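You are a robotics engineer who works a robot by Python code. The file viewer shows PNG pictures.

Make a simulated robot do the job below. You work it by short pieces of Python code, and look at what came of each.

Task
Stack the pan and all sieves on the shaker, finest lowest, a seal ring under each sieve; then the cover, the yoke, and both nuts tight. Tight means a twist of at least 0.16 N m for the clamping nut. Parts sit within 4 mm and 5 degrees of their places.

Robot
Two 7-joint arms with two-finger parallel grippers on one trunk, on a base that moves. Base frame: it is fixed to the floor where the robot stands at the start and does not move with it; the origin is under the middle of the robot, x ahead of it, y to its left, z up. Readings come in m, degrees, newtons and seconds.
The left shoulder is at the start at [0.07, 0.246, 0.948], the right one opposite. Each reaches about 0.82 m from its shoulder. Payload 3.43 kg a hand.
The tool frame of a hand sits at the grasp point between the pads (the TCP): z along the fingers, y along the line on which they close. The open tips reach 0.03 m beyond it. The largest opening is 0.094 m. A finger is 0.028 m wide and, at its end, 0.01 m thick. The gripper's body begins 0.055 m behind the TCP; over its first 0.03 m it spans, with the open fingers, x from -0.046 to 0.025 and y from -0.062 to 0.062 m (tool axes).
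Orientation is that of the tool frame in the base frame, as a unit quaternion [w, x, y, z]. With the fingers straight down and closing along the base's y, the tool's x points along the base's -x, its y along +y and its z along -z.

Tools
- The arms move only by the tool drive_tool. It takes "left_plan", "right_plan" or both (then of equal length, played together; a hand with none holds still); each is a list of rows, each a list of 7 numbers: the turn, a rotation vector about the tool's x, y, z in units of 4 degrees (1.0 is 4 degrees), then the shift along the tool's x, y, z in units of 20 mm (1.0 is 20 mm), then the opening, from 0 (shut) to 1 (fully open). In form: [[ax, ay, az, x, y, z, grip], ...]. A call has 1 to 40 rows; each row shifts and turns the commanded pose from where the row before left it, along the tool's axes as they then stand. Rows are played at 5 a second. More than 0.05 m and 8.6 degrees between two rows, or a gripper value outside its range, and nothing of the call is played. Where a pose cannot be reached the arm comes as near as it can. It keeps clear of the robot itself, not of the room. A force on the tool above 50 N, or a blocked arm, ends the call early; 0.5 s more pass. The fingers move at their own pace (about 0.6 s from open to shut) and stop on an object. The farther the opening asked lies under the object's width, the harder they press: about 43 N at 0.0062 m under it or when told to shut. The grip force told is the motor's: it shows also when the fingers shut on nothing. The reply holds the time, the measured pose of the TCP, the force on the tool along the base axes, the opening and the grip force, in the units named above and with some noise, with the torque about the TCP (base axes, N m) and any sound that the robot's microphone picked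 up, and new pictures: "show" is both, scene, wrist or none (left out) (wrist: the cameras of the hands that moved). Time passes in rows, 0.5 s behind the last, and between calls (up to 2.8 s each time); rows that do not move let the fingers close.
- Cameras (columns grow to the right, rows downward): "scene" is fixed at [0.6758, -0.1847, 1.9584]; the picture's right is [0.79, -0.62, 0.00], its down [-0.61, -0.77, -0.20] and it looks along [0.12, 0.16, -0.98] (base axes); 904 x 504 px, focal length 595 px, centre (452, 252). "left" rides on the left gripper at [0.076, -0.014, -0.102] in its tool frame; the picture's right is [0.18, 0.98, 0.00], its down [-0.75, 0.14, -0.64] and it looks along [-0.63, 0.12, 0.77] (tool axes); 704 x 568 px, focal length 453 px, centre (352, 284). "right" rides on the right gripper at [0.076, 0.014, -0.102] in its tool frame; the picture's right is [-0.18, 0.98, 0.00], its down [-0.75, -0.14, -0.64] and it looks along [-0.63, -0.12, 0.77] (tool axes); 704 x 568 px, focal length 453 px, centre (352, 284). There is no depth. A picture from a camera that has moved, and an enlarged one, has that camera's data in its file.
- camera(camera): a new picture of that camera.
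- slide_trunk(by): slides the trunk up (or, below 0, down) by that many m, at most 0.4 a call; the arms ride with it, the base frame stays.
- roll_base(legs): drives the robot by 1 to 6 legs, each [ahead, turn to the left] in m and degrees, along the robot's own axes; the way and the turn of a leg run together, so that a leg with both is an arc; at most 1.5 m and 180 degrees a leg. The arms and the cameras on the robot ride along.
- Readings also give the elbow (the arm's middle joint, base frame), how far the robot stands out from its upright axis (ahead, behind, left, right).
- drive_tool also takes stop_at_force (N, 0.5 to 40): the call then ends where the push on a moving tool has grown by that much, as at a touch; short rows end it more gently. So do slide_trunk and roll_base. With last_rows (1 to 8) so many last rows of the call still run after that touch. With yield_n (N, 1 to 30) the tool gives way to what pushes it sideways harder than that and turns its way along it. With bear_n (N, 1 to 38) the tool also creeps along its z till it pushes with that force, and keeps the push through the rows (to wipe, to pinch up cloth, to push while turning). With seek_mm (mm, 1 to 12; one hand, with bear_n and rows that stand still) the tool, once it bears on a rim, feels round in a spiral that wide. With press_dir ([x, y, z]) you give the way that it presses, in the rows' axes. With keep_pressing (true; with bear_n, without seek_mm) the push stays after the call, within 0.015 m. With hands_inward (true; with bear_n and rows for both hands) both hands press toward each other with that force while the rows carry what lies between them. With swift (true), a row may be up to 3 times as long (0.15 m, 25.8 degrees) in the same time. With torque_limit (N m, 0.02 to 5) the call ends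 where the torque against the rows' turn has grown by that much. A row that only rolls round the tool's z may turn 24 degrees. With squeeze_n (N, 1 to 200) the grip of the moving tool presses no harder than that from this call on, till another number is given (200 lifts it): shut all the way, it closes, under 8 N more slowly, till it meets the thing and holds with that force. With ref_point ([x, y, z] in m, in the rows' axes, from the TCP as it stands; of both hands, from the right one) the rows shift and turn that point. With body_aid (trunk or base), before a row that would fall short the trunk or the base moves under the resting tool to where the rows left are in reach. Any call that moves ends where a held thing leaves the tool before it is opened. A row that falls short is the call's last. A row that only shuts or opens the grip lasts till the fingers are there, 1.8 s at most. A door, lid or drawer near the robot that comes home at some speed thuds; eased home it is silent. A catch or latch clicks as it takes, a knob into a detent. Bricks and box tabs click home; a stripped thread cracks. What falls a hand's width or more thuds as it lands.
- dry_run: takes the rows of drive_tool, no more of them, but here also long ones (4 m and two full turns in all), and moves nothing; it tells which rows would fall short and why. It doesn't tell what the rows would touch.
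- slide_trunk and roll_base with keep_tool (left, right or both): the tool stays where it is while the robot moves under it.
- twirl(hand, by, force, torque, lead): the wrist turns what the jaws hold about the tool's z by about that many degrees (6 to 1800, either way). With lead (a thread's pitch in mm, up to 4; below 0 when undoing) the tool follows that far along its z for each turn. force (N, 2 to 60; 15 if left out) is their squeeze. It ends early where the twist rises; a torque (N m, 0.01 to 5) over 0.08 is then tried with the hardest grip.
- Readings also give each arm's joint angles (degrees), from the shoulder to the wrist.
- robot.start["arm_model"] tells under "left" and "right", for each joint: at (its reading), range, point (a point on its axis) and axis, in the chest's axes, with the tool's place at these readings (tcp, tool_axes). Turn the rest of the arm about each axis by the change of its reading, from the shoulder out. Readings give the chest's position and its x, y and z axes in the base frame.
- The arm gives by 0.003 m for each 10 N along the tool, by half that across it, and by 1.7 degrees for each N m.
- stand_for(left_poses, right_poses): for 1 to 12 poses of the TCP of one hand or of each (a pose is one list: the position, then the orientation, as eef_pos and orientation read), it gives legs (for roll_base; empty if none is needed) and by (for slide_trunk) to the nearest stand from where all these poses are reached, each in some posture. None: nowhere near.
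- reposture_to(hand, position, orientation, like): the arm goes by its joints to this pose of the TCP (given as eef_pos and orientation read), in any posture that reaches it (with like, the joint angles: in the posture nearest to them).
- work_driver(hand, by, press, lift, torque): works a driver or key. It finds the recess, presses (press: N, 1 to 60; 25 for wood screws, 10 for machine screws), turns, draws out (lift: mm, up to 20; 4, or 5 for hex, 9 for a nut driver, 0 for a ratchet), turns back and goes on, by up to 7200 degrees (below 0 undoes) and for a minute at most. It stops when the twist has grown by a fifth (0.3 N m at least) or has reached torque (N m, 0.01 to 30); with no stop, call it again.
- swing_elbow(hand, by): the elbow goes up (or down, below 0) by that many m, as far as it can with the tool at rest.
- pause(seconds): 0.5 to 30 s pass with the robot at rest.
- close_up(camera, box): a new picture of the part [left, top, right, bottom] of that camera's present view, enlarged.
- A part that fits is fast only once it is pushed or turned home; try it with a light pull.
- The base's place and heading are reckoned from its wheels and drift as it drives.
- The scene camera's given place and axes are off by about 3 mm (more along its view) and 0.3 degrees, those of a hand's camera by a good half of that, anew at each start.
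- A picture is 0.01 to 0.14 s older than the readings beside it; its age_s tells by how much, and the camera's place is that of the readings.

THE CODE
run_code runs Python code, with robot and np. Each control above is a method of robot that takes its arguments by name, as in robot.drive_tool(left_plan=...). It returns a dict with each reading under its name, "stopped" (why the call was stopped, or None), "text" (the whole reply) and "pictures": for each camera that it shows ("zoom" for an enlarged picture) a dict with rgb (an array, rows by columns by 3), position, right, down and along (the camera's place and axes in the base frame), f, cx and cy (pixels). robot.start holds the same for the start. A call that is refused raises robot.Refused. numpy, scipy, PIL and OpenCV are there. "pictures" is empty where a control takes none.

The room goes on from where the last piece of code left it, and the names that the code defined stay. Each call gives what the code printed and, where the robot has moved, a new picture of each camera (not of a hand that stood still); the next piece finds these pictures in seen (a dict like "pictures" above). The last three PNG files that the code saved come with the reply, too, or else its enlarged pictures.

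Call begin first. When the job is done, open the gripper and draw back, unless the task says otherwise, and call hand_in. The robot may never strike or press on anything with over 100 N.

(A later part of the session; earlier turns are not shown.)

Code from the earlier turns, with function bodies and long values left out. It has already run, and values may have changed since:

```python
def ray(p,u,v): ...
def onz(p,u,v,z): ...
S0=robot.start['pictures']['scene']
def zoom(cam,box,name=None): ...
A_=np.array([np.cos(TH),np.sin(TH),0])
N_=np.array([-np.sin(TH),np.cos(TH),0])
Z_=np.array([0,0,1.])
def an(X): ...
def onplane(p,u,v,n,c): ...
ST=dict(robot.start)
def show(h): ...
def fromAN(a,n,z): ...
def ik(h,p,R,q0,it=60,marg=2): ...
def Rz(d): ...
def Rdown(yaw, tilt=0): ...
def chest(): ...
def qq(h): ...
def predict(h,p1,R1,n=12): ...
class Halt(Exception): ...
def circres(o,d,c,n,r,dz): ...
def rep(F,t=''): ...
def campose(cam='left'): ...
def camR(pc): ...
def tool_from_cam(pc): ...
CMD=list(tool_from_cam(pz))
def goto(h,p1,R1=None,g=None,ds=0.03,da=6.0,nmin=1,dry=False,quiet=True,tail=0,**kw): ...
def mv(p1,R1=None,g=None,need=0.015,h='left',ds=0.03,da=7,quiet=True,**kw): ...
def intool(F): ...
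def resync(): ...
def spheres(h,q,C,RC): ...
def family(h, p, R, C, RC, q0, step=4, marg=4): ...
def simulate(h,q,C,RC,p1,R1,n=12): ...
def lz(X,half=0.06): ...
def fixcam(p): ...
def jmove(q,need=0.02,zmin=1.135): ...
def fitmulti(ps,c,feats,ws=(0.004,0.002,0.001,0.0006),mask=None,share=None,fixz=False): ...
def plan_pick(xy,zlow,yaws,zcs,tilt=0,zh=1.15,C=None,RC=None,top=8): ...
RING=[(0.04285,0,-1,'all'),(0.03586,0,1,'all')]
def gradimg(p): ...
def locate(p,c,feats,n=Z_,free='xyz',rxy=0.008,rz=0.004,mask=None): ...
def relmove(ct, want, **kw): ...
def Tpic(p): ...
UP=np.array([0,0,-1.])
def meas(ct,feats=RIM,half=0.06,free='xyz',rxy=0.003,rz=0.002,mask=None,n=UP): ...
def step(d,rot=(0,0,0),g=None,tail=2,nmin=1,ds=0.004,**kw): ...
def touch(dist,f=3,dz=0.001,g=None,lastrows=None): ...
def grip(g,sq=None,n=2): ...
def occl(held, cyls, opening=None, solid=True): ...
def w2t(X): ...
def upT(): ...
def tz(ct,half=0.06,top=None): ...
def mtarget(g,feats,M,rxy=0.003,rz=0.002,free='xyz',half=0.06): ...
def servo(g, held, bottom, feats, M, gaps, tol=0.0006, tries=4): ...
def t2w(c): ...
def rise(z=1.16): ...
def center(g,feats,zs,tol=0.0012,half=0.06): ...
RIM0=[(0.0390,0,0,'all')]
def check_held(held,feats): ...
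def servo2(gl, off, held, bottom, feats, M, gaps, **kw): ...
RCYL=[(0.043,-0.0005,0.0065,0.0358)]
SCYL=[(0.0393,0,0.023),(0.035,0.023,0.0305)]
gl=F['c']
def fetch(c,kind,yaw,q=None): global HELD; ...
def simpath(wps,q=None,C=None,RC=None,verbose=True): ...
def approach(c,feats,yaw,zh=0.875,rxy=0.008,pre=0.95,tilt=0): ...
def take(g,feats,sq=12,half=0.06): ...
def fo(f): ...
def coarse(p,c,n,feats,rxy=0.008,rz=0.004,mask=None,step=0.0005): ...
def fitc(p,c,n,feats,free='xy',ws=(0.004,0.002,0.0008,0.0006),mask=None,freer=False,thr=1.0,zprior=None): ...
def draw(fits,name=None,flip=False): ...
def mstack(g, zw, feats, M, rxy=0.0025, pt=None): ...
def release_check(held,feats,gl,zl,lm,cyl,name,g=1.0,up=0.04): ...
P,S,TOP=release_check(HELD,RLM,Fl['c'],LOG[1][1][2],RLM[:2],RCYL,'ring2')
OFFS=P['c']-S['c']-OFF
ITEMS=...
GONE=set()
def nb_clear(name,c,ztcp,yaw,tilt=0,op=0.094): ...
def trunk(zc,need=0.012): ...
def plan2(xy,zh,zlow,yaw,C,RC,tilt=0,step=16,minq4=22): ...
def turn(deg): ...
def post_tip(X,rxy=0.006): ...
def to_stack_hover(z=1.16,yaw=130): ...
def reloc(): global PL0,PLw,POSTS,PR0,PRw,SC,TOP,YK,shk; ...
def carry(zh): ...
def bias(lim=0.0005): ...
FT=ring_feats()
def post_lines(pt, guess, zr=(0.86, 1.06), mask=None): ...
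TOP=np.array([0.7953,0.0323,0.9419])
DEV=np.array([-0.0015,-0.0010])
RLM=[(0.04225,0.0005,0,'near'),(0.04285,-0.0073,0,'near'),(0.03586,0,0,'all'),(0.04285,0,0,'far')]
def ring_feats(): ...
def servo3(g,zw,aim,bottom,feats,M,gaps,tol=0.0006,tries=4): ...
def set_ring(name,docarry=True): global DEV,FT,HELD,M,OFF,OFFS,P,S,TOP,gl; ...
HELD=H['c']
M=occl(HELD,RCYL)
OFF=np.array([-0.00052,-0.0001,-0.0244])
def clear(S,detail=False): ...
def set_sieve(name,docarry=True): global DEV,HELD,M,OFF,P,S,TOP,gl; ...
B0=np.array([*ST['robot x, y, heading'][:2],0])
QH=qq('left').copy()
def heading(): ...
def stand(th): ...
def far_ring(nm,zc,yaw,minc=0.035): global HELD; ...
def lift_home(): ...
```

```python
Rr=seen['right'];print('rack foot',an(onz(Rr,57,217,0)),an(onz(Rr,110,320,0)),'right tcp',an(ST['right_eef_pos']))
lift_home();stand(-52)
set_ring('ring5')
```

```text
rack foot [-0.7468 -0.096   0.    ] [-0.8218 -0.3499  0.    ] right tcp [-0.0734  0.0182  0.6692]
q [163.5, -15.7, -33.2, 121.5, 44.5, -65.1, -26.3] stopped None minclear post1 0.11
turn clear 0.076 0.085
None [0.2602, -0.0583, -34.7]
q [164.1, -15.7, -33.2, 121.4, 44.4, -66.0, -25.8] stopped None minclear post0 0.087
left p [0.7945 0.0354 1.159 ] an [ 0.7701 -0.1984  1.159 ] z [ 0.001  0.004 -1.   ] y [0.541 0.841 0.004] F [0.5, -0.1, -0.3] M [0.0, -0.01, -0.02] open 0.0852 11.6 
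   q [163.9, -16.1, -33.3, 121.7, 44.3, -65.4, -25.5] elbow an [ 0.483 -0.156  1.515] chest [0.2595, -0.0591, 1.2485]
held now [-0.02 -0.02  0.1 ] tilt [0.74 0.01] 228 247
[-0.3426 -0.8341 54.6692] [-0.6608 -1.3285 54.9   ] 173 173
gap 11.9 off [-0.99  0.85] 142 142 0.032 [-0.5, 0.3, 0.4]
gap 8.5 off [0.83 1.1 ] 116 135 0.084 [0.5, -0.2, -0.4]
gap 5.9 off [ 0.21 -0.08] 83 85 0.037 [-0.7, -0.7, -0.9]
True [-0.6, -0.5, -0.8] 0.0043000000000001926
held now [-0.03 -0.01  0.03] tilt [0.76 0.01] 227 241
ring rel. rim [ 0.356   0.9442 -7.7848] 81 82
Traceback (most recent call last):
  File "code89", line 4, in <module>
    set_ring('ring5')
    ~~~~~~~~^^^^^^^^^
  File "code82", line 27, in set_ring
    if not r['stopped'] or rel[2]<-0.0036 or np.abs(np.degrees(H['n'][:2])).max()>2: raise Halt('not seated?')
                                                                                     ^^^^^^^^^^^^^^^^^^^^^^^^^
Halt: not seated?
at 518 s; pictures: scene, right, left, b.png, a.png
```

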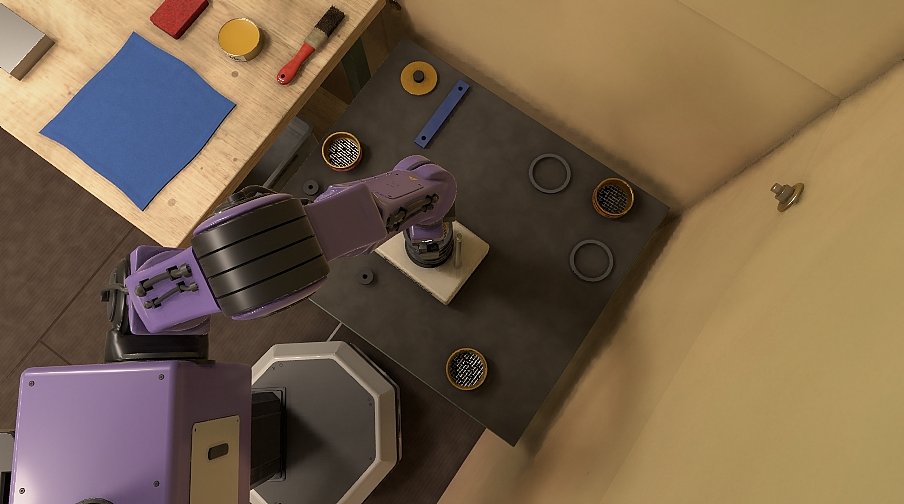

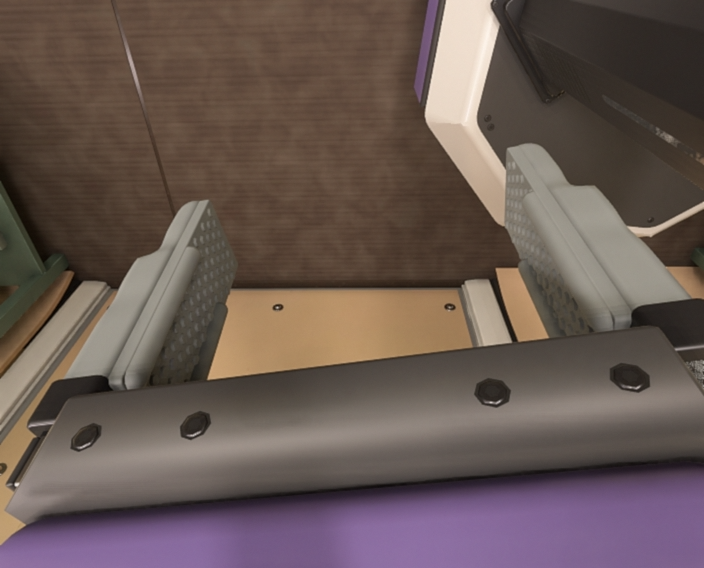

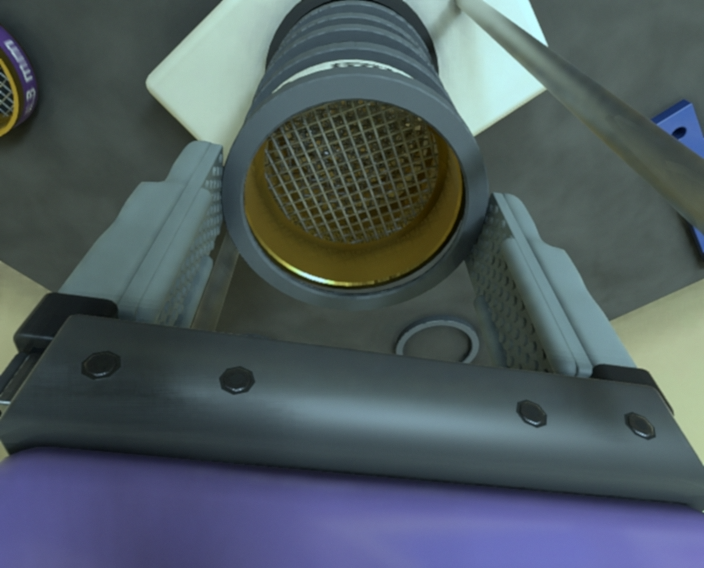

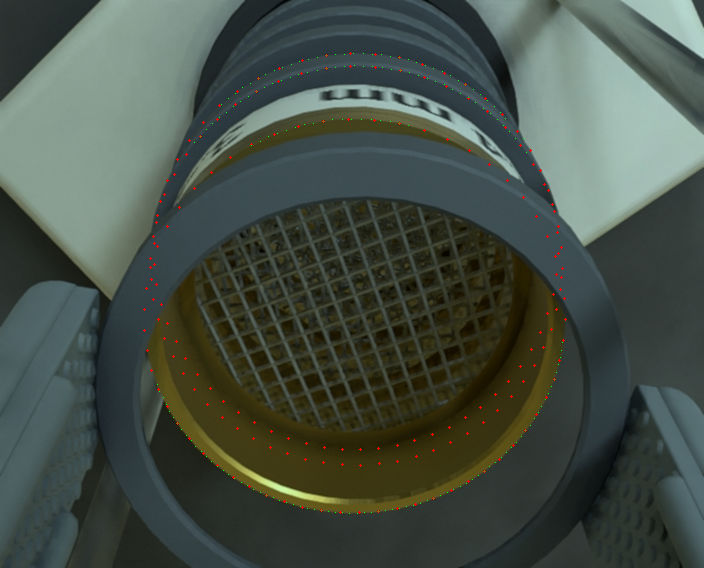

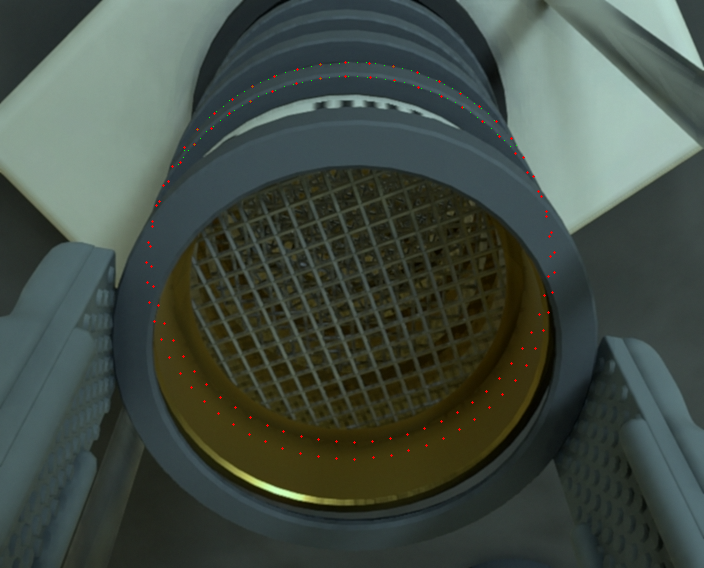

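```python
def seat_ring(name,g,first=()):
    global P,S,TOP,DEV,gl,OFFS
    zr=TOP[2];gaps=list(first)
    for attempt in range(4):
        g=servo3(g,zr,HELD-(bias()*0.4 if attempt==0 and first else 0),HELD[2]+0.0074,FT,M,gaps+[0.002],tol=0.0005,tries=5);gaps=[]
        z0=ST['left_eef_pos'][2];r=touch(0.013,3);dz=z0-r['left_eef_pos'][2];print(bool(r['stopped']),r['left_contact_force'],dz)
        H=check_held(HELD,RLM);F=mstack(g,zr,FT[1:],M,rxy=0.0015);g=F['c'];rel=H['c']-g;print('ring rel. rim',rel*1e3,F['inl'],F['tot']);draw([F],'a.png')
        if np.abs(np.degrees(H['n'][:2])).max()>2.5 or not r['stopped']: raise Halt('ring tilted or no touch')
        if rel[2]>-0.0036: break
        step([0,0,-0.002]);g=g+[0,0,0.002]
    else: raise Halt('not seated')
    gl=g;P,S,TOP=release_check(H['c'],RLM,gl,zr,FT[1:],RCYL,name);OFFS=P['c']-S['c'];DEV=DEV+OFFS[:2];print('DEV',DEV*1e3)
def set_ring(name,docarry=True):
    global M,FT,HELD
    if docarry: carry(TOP[2]+0.032+0.025)
    H=check_held(HELD,RLM)
    if np.linalg.norm(H['c']-HELD)>0.0012: raise Halt('ring moved in the fingers')
    HELD=H['c'];M=occl(HELD,RCYL);FT=ring_feats()
    F=mstack(w2t(TOP),TOP[2],FT,M,rxy=0.004);print(F['c']*1e3,w2t(TOP)*1e3,F['inl'],F['tot']);draw(F,'b.png')
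    seat_ring(name,F['c'],first=[0.011])
step([0,0,-0.002]);seat_ring('ring5',gl+[0,0,0.002])
```

```text
gap 1.4 off [-0.17 -1.01] 81 82 0.026 [0.5, 0.0, 0.2]
gap 1.4 off [-0.2 -1. ] 84 85 0.022 [0.8, -0.8, 0.6]
gap 2.7 off [-0.55  0.1 ] 81 83 0.037 [-0.3, -0.6, 0.4]
gap 2.7 off [-0.49  0.03] 80 81 0.034 [0.6, -0.4, 0.6]
True [0.7, -0.1, 0.4] 0.007200000000000095
held now [-0.01 -0.   -0.04] tilt [0.53 0.04] 205 225
ring rel. rim [ 0.549  -0.8155 -3.0263] 72 73
open 0.0937 gf 0.1 F [-0.2, -0.3, 0.1] None
ring5 top [0.7947 0.033  0.9695] tilt [0.32 0.12] 250 267 landmark 58 59 diff [ 0.46 -0.65 -2.34]
DEV [-0.9211 -1.2606]
at 527 s; pictures: scene, left, a.png
```

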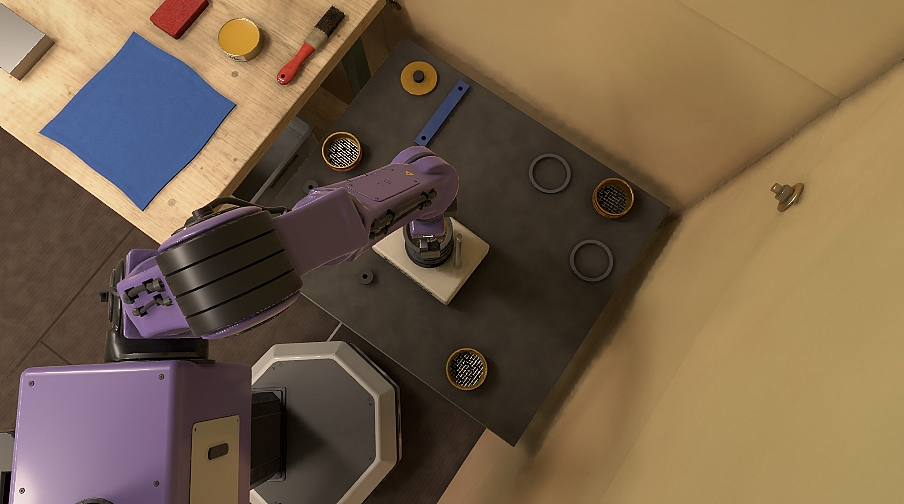

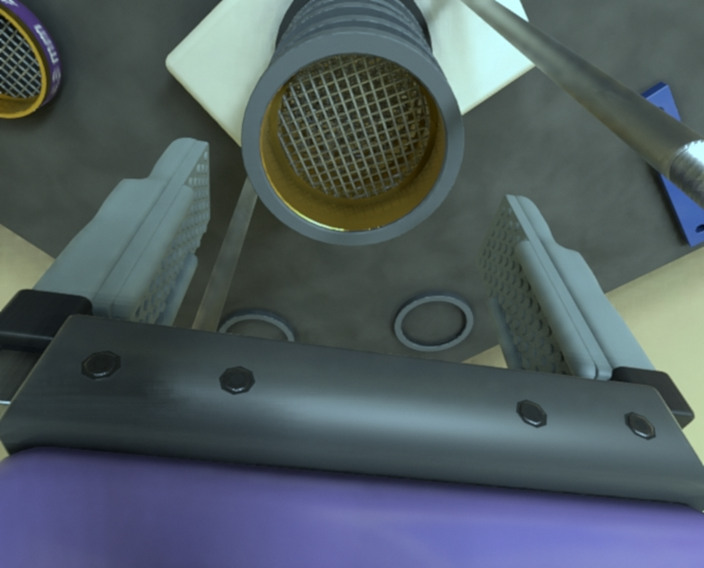

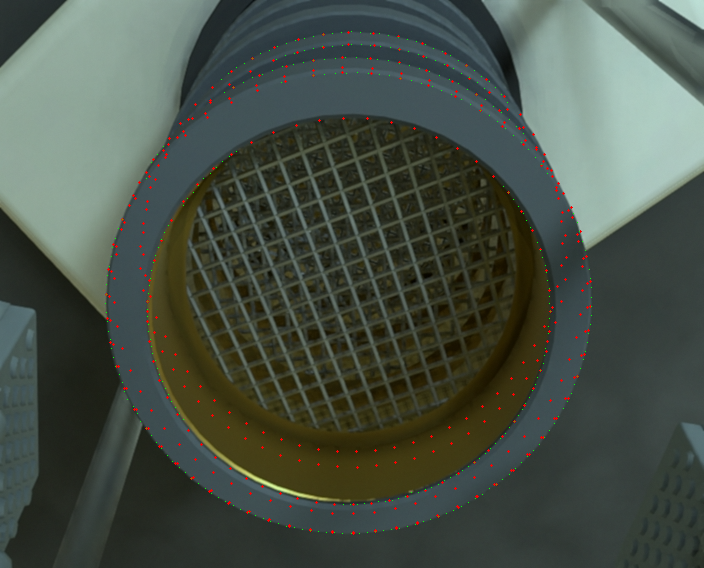

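```python
rise();C,RC=chest();c=ITEMS['red'][0]
for yaw in [230,240]:
    o=plan2(c,1.16,0.826,yaw,C,RC,step=12);print(nb_clear('red',c,0.826,yaw))
    for x in sorted(o,key=lambda x:np.abs(x[1]-qq('left')).max())[:6]: print(yaw,'%.3f'%x[0],x[1].round(0),x[2].round(0))
```

```text
('n1', 0.031)
230 0.025 [147.   3. -79. 114.  57. -73.  25.] [120.  45. -41. 101.  67. -24.  -7.]
230 0.025 [141.   2. -82. 114.  65. -77.  22.] [112.  39. -42. 101.  82. -32. -12.]
230 0.025 [153.   4. -76. 114.  49. -69.  30.] [125.  50. -41. 101.  51. -19.   1.]
230 0.025 [135.   1. -85. 114.  73. -82.  20.] [104.  32. -44. 101.  95. -42. -12.]
230 0.025 [128.   1. -89. 114.  81. -88.  18.] [ 97.  26. -47. 101. 106. -51. -10.]
230 0.025 [159.   6. -74. 114.  40. -66.  34.] [130.  53. -42. 101.  37. -17.  11.]
('n1', 0.025)
240 0.028 [135.   1. -85. 114.  73. -82.  30.] [104.  32. -44. 101.  95. -42.  -2.]
240 0.028 [141.   2. -82. 114.  65. -77.  32.] [112.  39. -42. 101.  82. -32.  -2.]
240 0.028 [128.   1. -89. 114.  81. -88.  28.] [ 97.  26. -47. 101. 106. -51.   0.]
240 0.028 [147.   3. -79. 114.  57. -73.  35.] [120.  45. -41. 101.  67. -24.   3.]
240 0.015 [122.   1. -92. 114.  88. -94.  28.] [ 90.  20. -50. 101. 115. -60.   4.]
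240 -0.009 [ 116.    1.  -95.  114.   96. -100.   28.] [ 84.  16. -54. 101. 123. -67.   8.]
at 529 s; pictures: scene, left
```

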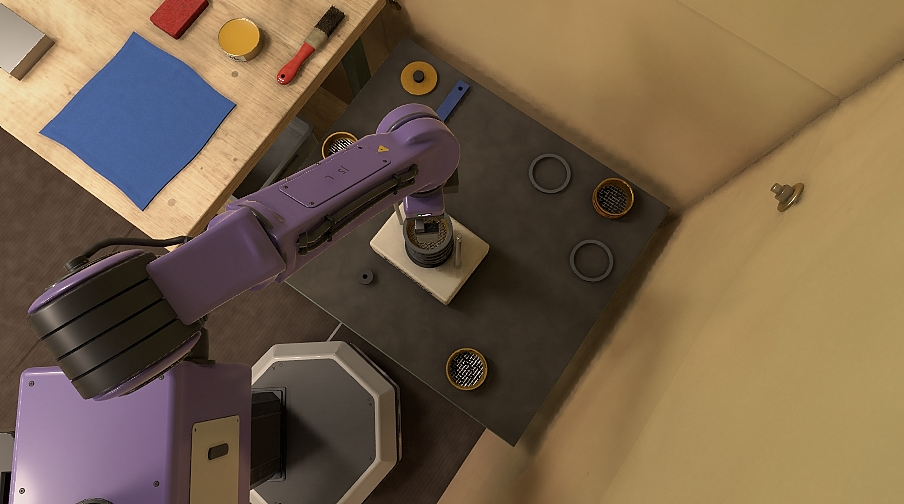

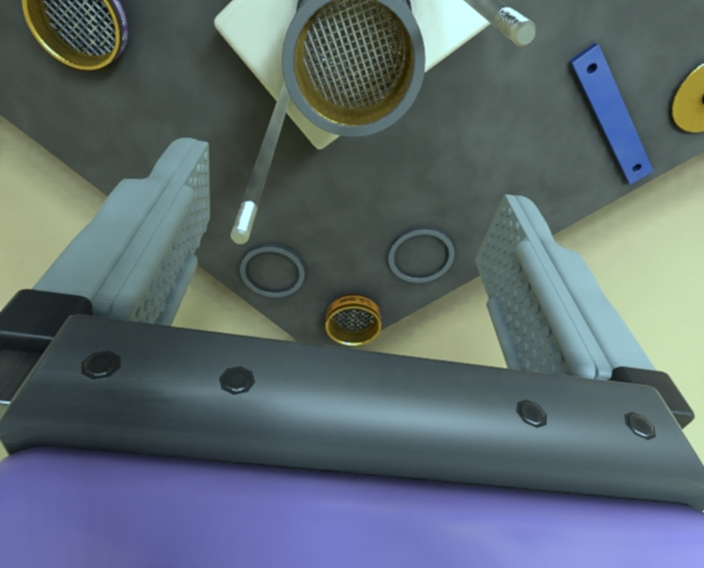

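```python
q,ok=ik('left',RC.T@(np.array([c[0],c[1],1.16])-C),RC.T@Rdown(238),[150,3,-78,114,53,-71,35]);print(q,ok)
fetch(c,'sieve',238,q=q);GONE.add('red');show('left')
```

```text
[149.8276   3.6342 -77.8737 113.8404  53.1382 -70.9944  35.242 ] True
q [149.7, 3.7, -78.0, 113.7, 53.5, -71.2, 35.0] stopped None minclear post0 0.084
True [120.  49. -39.  99.  60. -21.   4.] bench 0.027
found [0.773  0.31   0.8102] [ 0.9176  3.2044 79.2847] 160 160 0.024
[-0.91 -0.03 40.45] 144 144 [-0.7, 0.1, 0.1]
[-0.89  0.06 16.01] 151 151 [0.2, -0.5, 0.1]
open 0.0775 gf 12.9 F [0.3, -0.6, -0.3] None
weight [-0.1, 0.14, -0.77] 0.0775
held [-1.31  0.43 15.59] tilt [-0.19  0.11] 131 133
left p [0.7733 0.3104 0.8519] an [0.8303 0.0707 0.8519] z [ 0.002  0.004 -1.   ] y [-0.968  0.253 -0.001] F [0.0, -0.4, -0.5] M [-0.01, 0.0, -0.02] open 0.0775 12.3 
   q [127.5, 44.3, -46.2, 104.6, 59.6, -23.2, 5.1] elbow an [ 0.742 -0.03   1.35 ] chest [0.2597, -0.0589, 1.2485]
at 543 s; pictures: scene, left, a.png, b.png
```

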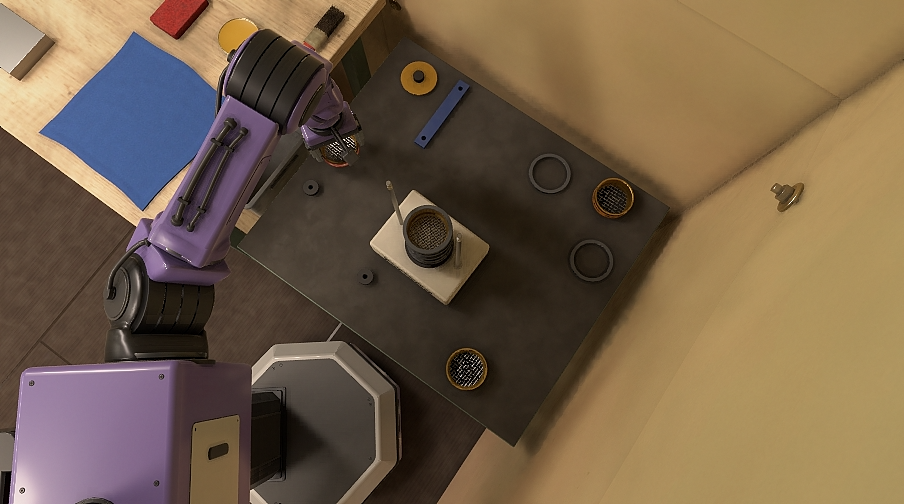

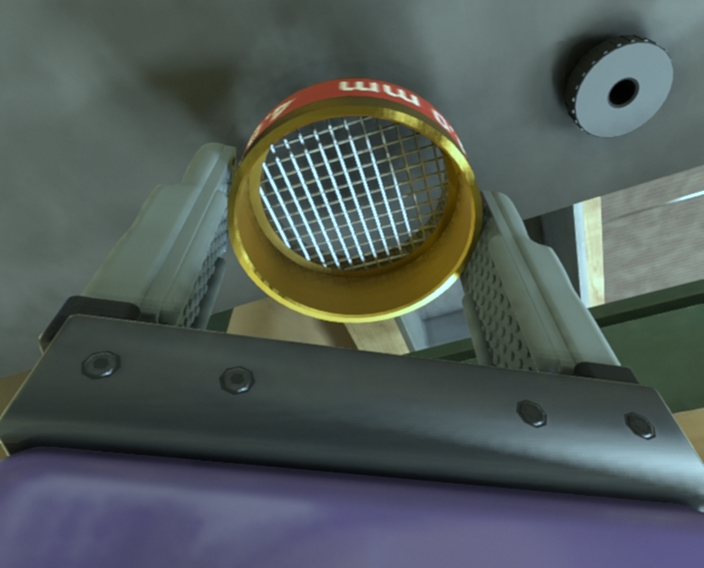

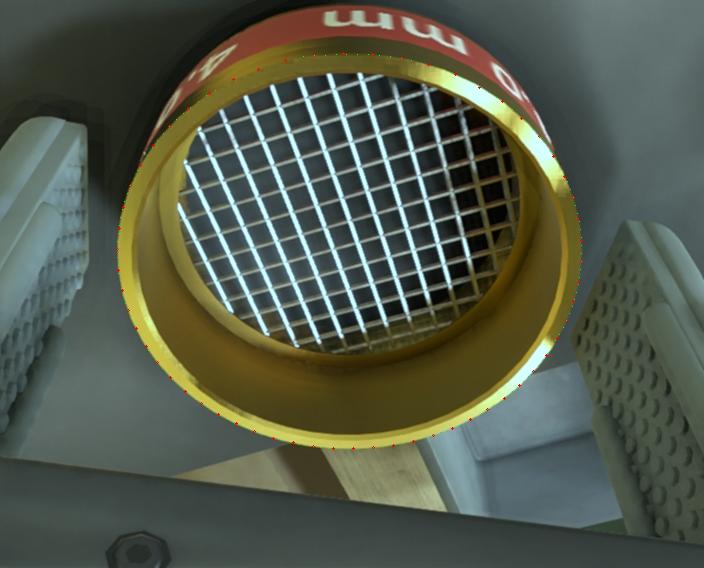

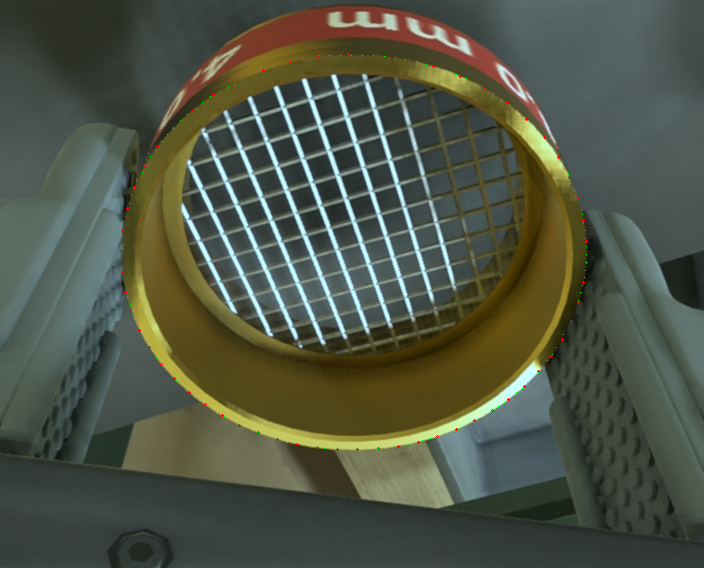

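```python
set_sieve('red')
```

```text
q [164.4, -15.3, -32.8, 121.5, 43.4, -65.5, -25.2] stopped None minclear post0 0.085
left p [0.7946 0.0349 1.1597] an [ 0.7701 -0.1989  1.1597] z [-0.001 -0.002 -1.   ] y [ 0.546  0.838 -0.002] F [-0.4, 0.1, -1.6] M [-0.01, 0.01, 0.01] open 0.0775 12.2 
   q [164.6, -15.2, -32.9, 121.6, 43.5, -65.6, -25.1] elbow an [ 0.481 -0.149  1.515] chest [0.2592, -0.0585, 1.2498]
held now [0.0149 0.006  0.0791] [-0.2346  0.1086] 141 141
[ 0.1107  2.3108 67.9805] [-1.2972  2.1113 68.2875] 96 97
gap 9.5 off [-0.03  0.12] 92 92 0.022 [-0.5, -0.4, -1.4]
gap 2.9 off [ 0.11 -0.99] 89 90 0.024 [-0.4, 0.4, 0.2]
gap 3.6 off [0.03 0.06] 88 89 0.026 [-0.2, 0.7, -0.8]
True [0.0, 0.7, 0.5] 0.010099999999999998
held now [ 0.   -0.01 -0.02] tilt [-0.24  0.1 ] 139 141
sieve rel. ring [ -0.1171   0.5467 -24.0395] 86
open 0.0894 gf 0.2 F [-1.6, -0.3, 0.3] None
red top [0.7944 0.0341 0.9941] tilt [-0.11  0.12] 156 158 landmark 76 80 diff [ -0.02   0.51 -24.42]
DEV [-0.937 -0.755]
at 562 s; pictures: scene, left, b.png, a.png
```

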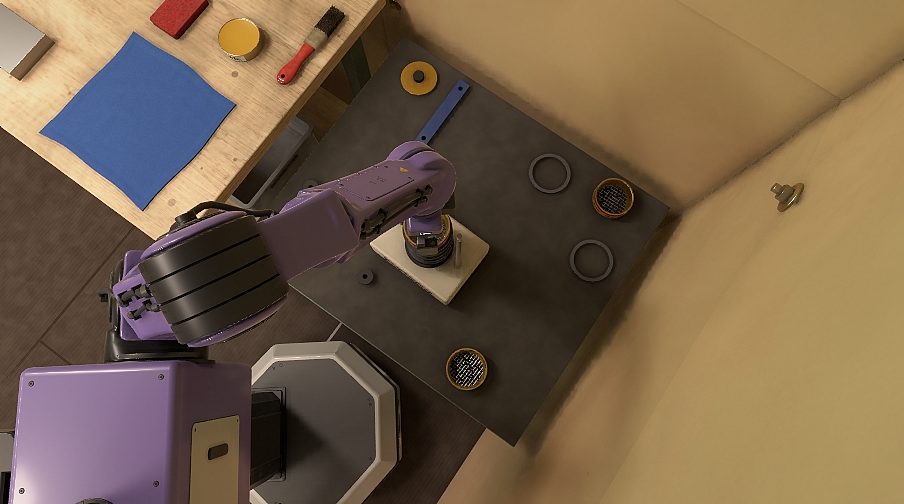

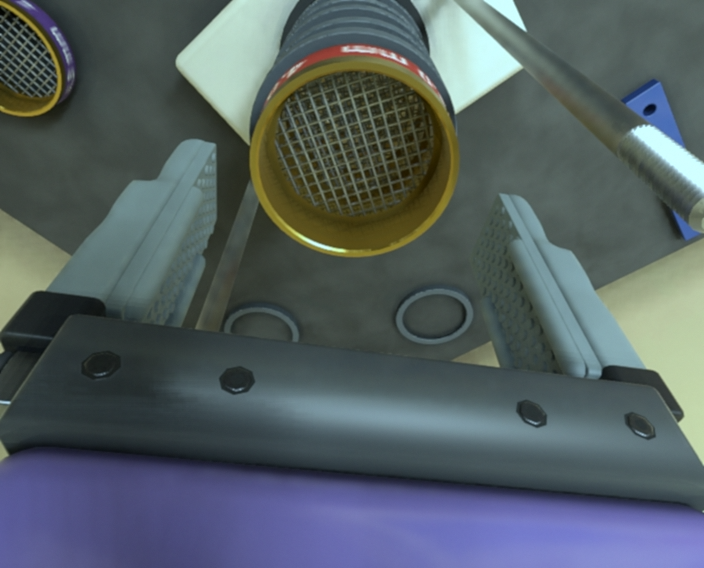

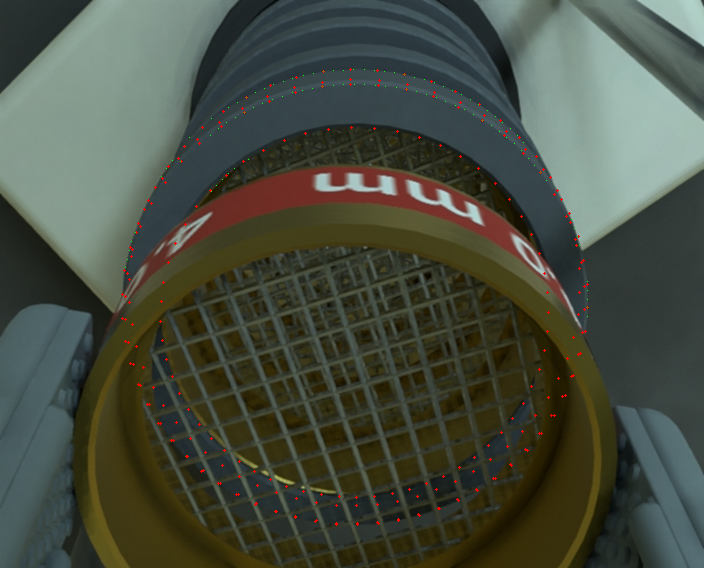

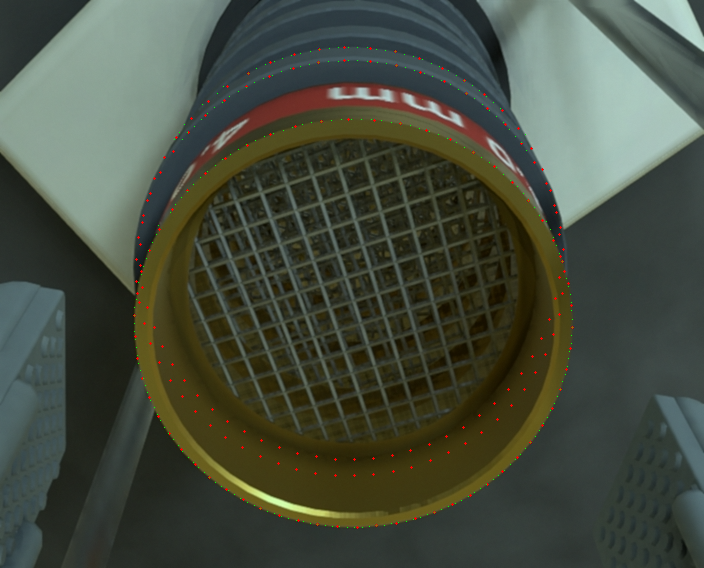

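```python
pz=zoom('scene',[750,165,830,225],'a.png');print(pz['f'],pz['cx'],pz['cy'])
w=onplane(S0,790,197,N_,-0.563);o_,d_=ray(S0,773,188)
ts=np.linspace(0,0.08,81);dist=[np.linalg.norm(np.cross(w+N_*t-o_,d_)) for t in ts];print(an(w),'sticks out',ts[np.argmin(dist)],min(dist))
_clear1=clear
def clear(S,detail=False):
    d=_clear1(S,True);a=S[:,:3]@A_;n=S[:,:3]@N_
    d['bolt']=(np.sqrt((a-0.946)**2+np.maximum(n+0.525,0)**2+(S[:,2]-1.355)**2)-S[:,3]-0.02).min()
    return d if detail else min(d.values())
rise();stand(-72);C,RC=chest()
c=ITEMS['r6'][0];h1=fromAN(0.925,-0.39,1.16)
for x in plan2(h1,1.16,1.1,125,C,RC,step=14):
    Cl=np.array([C[0],C[1],1.17]);m0=min(clear(spheres('left',x[1],C+(Cl-C)*s,RC)) for s in (0,0.5,1))
    ok,m,lm,qe=simpath([(fromAN(0.93,-0.43,0.98),Rdown(125)),([c[0],c[1],0.93],Rdown(125)),([c[0],c[1],0.81],Rdown(125))],q=x[1],C=Cl,RC=RC,verbose=False)
    if ok and min(m,m0)>0.03: print(x[1].round(0),qe.round(0),round(m0,3),round(m,3),round(lm))
```

```text
4994.7 -2387.2 730.8
[ 0.9462 -0.563   1.3553] sticks out 0.019 0.001298797389904697
turn clear 0.078 0.085
None [0.2615, -0.0613, -54.9]
[154.  30. -27.  78.  10. -78.   6.] [100.  34.  -4.  46.  14. -61.   1.] 0.064 0.035 17
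[151.  24. -33.  78.  19. -77.  -0.] [100.  31. -11.  46.  23. -61.  -3.] 0.064 0.035 20
[147.  19. -38.  78.  29. -77.  -6.] [ 99.  27. -18.  46.  34. -62.  -7.] 0.064 0.035 24
[143.  15. -43.  78.  39. -79. -11.] [ 97.  24. -25.  46.  44. -63. -10.] 0.064 0.035 28
[139.  11. -49.  78.  49. -81. -15.] [ 95.  21. -32.  46.  55. -65. -12.] 0.064 0.035 32
[134.   7. -55.  78.  59. -84. -19.] [ 93.  18. -39.  46.  65. -68. -14.] 0.064 0.035 30
[  86.    1. -112.   78.  155. -143.   -4.] [  60.    9. -112.   46.  162. -105.   -1.] 0.064 0.035 2
[129.   4. -61.  78.  69. -88. -22.] [ 91.  15. -46.  46.  75. -71. -16.] 0.064 0.035 27
[  89.   -0. -107.   78.  146. -136.   -9.] [  63.    8. -104.   46.  153. -101.   -4.] 0.064 0.035 11
[124.   1. -67.  78.  79. -93. -23.] [ 88.  13. -53.  46.  85. -74. -16.] 0.064 0.035 25
[  93.   -1. -103.   78.  136. -130.  -13.] [ 67.   7. -97.  46. 143. -98.  -8.] 0.064 0.035 21
[118.  -0. -74.  78.  89. -99. -24.] [ 85.  11. -60.  46.  95. -78. -16.] 0.064 0.035 23
[  98.   -2.  -97.   78.  127. -123.  -17.] [ 71.   7. -90.  46. 134. -94. -10.] 0.064 0.035 21
[ 113.   -2.  -80.   78.   98. -104.  -23.] [ 81.   9. -68.  46. 105. -82. -16.] 0.064 0.035 21
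[ 103.   -2.  -92.   78.  117. -117.  -20.] [ 74.   7. -82.  46. 124. -90. -13.] 0.064 0.035 20
[ 108.   -2.  -86.   78.  108. -110.  -22.] [ 78.   8. -75.  46. 115. -86. -14.] 0.064 0.035 21
at 566 s; pictures: scene, right, left, a.png
```

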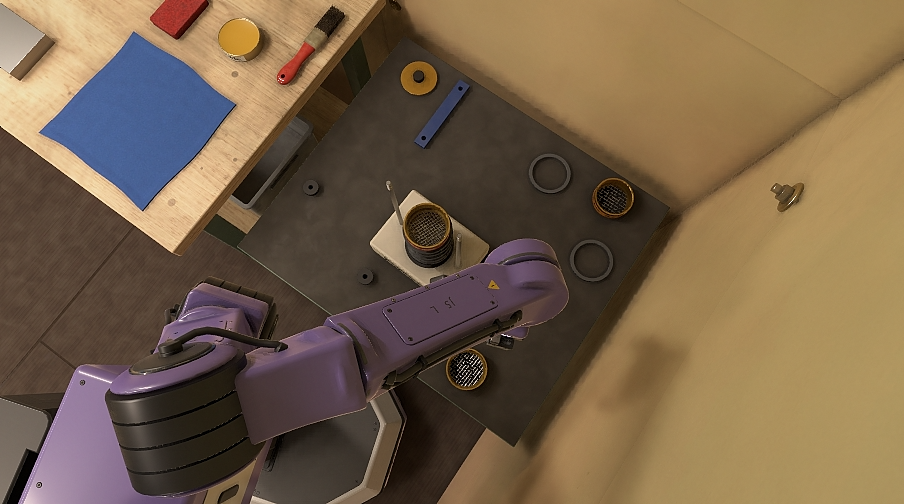

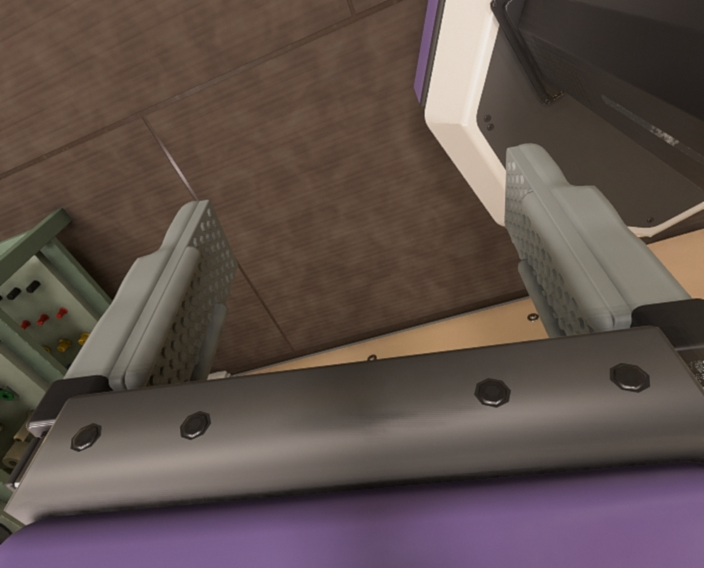

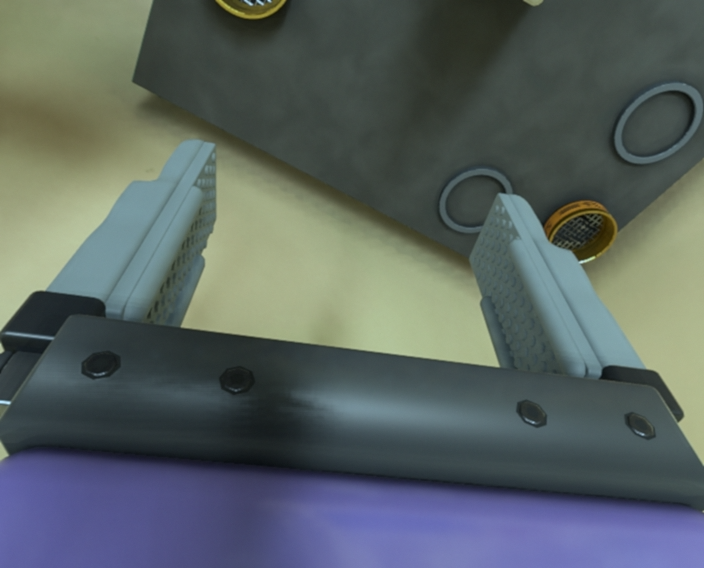

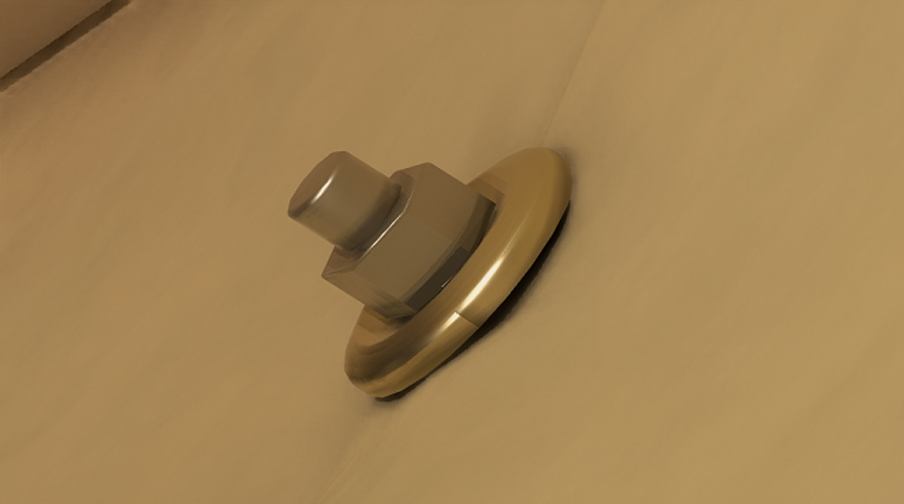

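```python
def ring_grab(nm,yaw,pre=0.95):
    global HELD
    c=ITEMS[nm][0]
    g=approach(c,RING,yaw,pre=pre);g=center(g,RING,[0.037,0.026]);grip(0,11,n=4)
    mv(CMD[0]+[0,0,0.025],ds=0.008,tail=3,need=0.01)
    pt=tz(g,0.062);M_=occl(np.zeros(3),[]);F=fitc(pt,[g[0],0.0004,g[2]],UP,RLM,free='xyz',ws=(0.0009,0.0006,0.0005),mask=M_)
    F=fitc(pt,F['c'],UP,RLM,free='xyzt',ws=(0.0006,0.0005),mask=M_);draw(F,'b.png');HELD=F['c'];print('held',HELD*1e3,np.degrees(F['n'][:2]),F['inl'],F['tot'],ST['left_opening'])
    if F['inl']<150 or abs(ST['left_opening']-0.0848)>0.0018: raise Halt('ring not held as expected')
    GONE.add(nm);show('left');print(clear(spheres('left',qq('left'),*chest())))
q,ok=ik('left',RC.T@(h1-C),RC.T@Rdown(125),[147,19,-38,78,29,-77,-6]);assert ok
jmove(q);trunk(1.17);mv(fromAN(0.93,-0.43,0.98),Rdown(125),g=1.0,ds=0.02)
ring_grab('r6',125,pre=0.93)
```

```text
q [147.2, 19.5, -38.2, 77.5, 29.3, -77.5, -6.2] stopped None minclear bolt 0.061
found [ 1.0376 -0.1781  0.7849] [ 0.3581  5.1698 88.495 ] 316 318 0.063
[-2.    0.41 37.66] 310 320 [1.4, 0.0, 0.2]
[-0.51  0.32 37.65] 304 320 [-0.3, -0.3, 0.1]
[ 1.18  0.19 25.12] 297 319 [0.3, 0.6, 0.5]
[-1.15  1.48 24.7 ] 301 319 [-0.2, -0.1, 0.2]
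[ 0.17  0.29 25.34] 292 320 [0.2, 0.1, 0.2]
open 0.0851 gf 11.2 F [-1.2, -0.5, 0.3] None
held [ 0.2056  0.4208 25.135 ] [0.2963 0.1655] 278 293 0.0851
left p [ 1.0374 -0.1782  0.8364] an [ 0.94   -0.4737  0.8364] z [ 0.003  0.001 -1.   ] y [0.617 0.787 0.003] F [-0.5, -0.1, -0.7] M [-0.03, 0.02, 0.05] open 0.0851 11.0 
   q [103.4, 28.2, -17.8, 49.4, 30.7, -62.4, -5.9] elbow an [ 0.7   -0.315  1.201] chest [0.2587, -0.0593, 1.1708]
0.03690730671062969
at 584 s; pictures: scene, right, left, a.png, b.png
```

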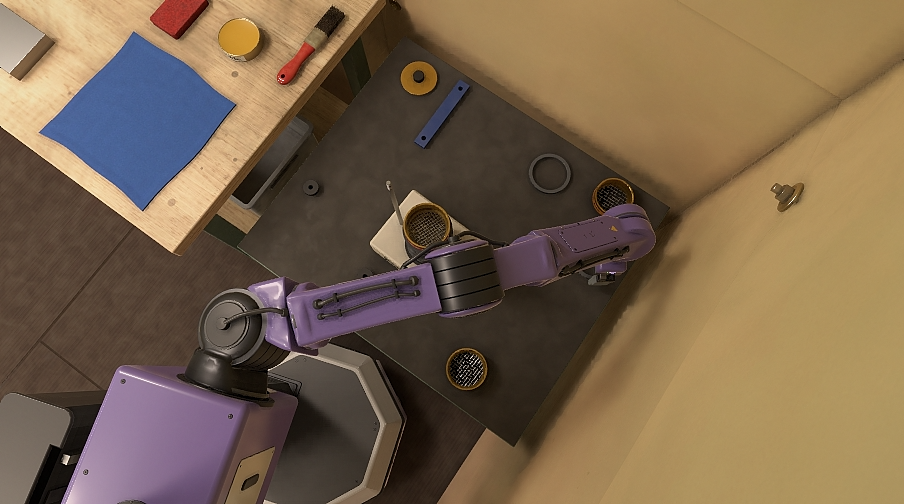

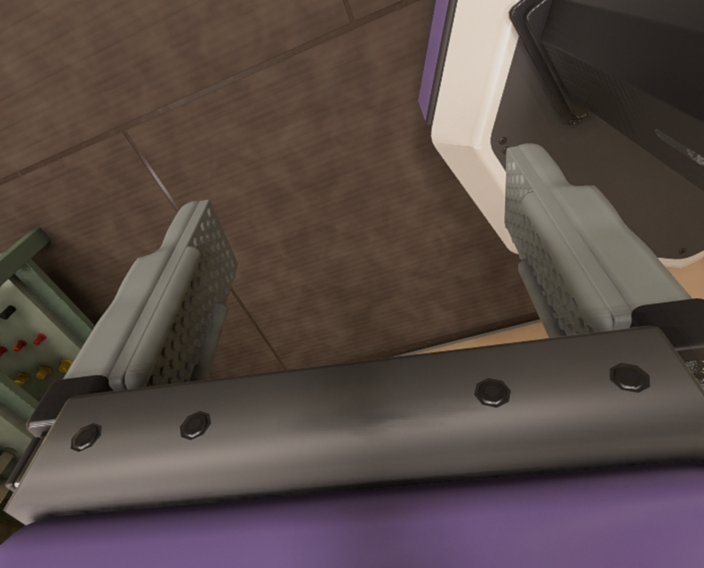

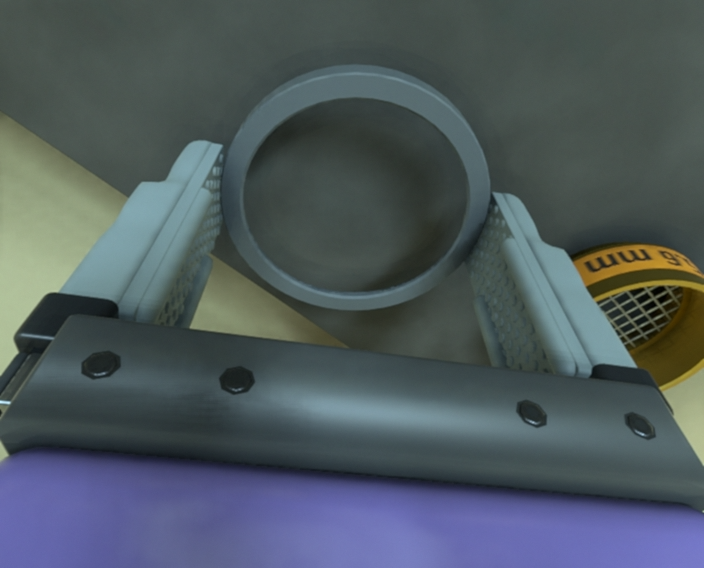

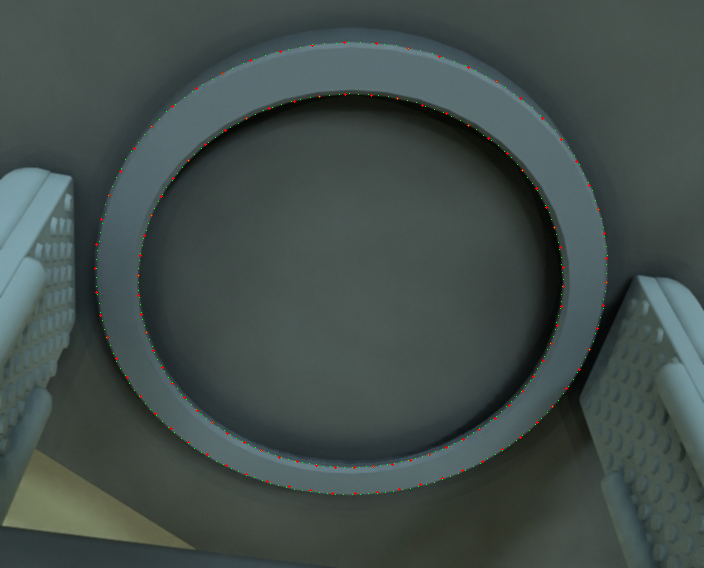

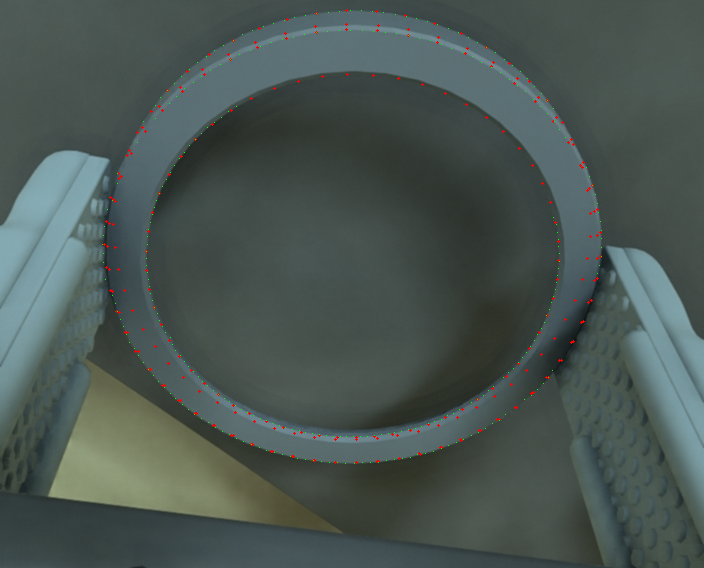

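```python
mv([CMD[0][0],CMD[0][1],0.92],ds=0.02);mv(fromAN(0.93,-0.42,0.98),ds=0.02);mv(fromAN(0.925,-0.39,1.06),ds=0.02)
lift_home();stand(-52)
set_ring('ring6')
```

```text
q [164.7, -14.6, -32.2, 121.4, 42.3, -64.8, -24.6] stopped None minclear bolt 0.061
turn clear 0.08 0.084
None [0.2568, -0.0582, -35.8]
q [164.4, -15.1, -34.2, 122.5, 43.3, -64.7, -26.1] stopped None minclear post1 0.085
left p [0.7945 0.0352 1.1609] an [ 0.7701 -0.1986  1.1609] z [-0.003 -0.003 -1.   ] y [ 0.545  0.839 -0.004] F [0.5, -0.4, 0.3] M [-0.01, 0.01, -0.01] open 0.0851 10.9 
   q [164.4, -14.5, -34.5, 122.5, 43.3, -64.9, -26.3] elbow an [ 0.484 -0.153  1.516] chest [0.259, -0.0595, 1.2502]
held now [ 0.01 -0.03 -0.01] tilt [0.18 0.15] 235 257
[-0.1853 -0.2921 57.1171] [ 0.258  -0.3246 57.3885] 171 176
gap 10.3 off [-0.21  1.47] 142 144 0.030 [0.1, 0.3, -0.6]
gap 2.7 off [ 0.15 -0.39] 77 81 0.027 [0.5, -0.2, 0.5]
True [0.2, 0.1, 0.1] 0.007800000000000029
held now [-0.1   0.03  0.82] tilt [0.8  0.64] 210 229
ring rel. rim [ 0.9699  0.3211 -1.604 ] 69 72
open 0.0939 gf 0.0 F [0.0, 0.5, -0.9] None
ring6 top [0.7931 0.0346 0.9958] tilt [0.09 0.07] 284 298 landmark 54 56 diff [ 0.97  0.26 -1.79]
DEV [ 0.0358 -0.4995]
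at 610 s; pictures: scene, right, left, b.png, a.png
```

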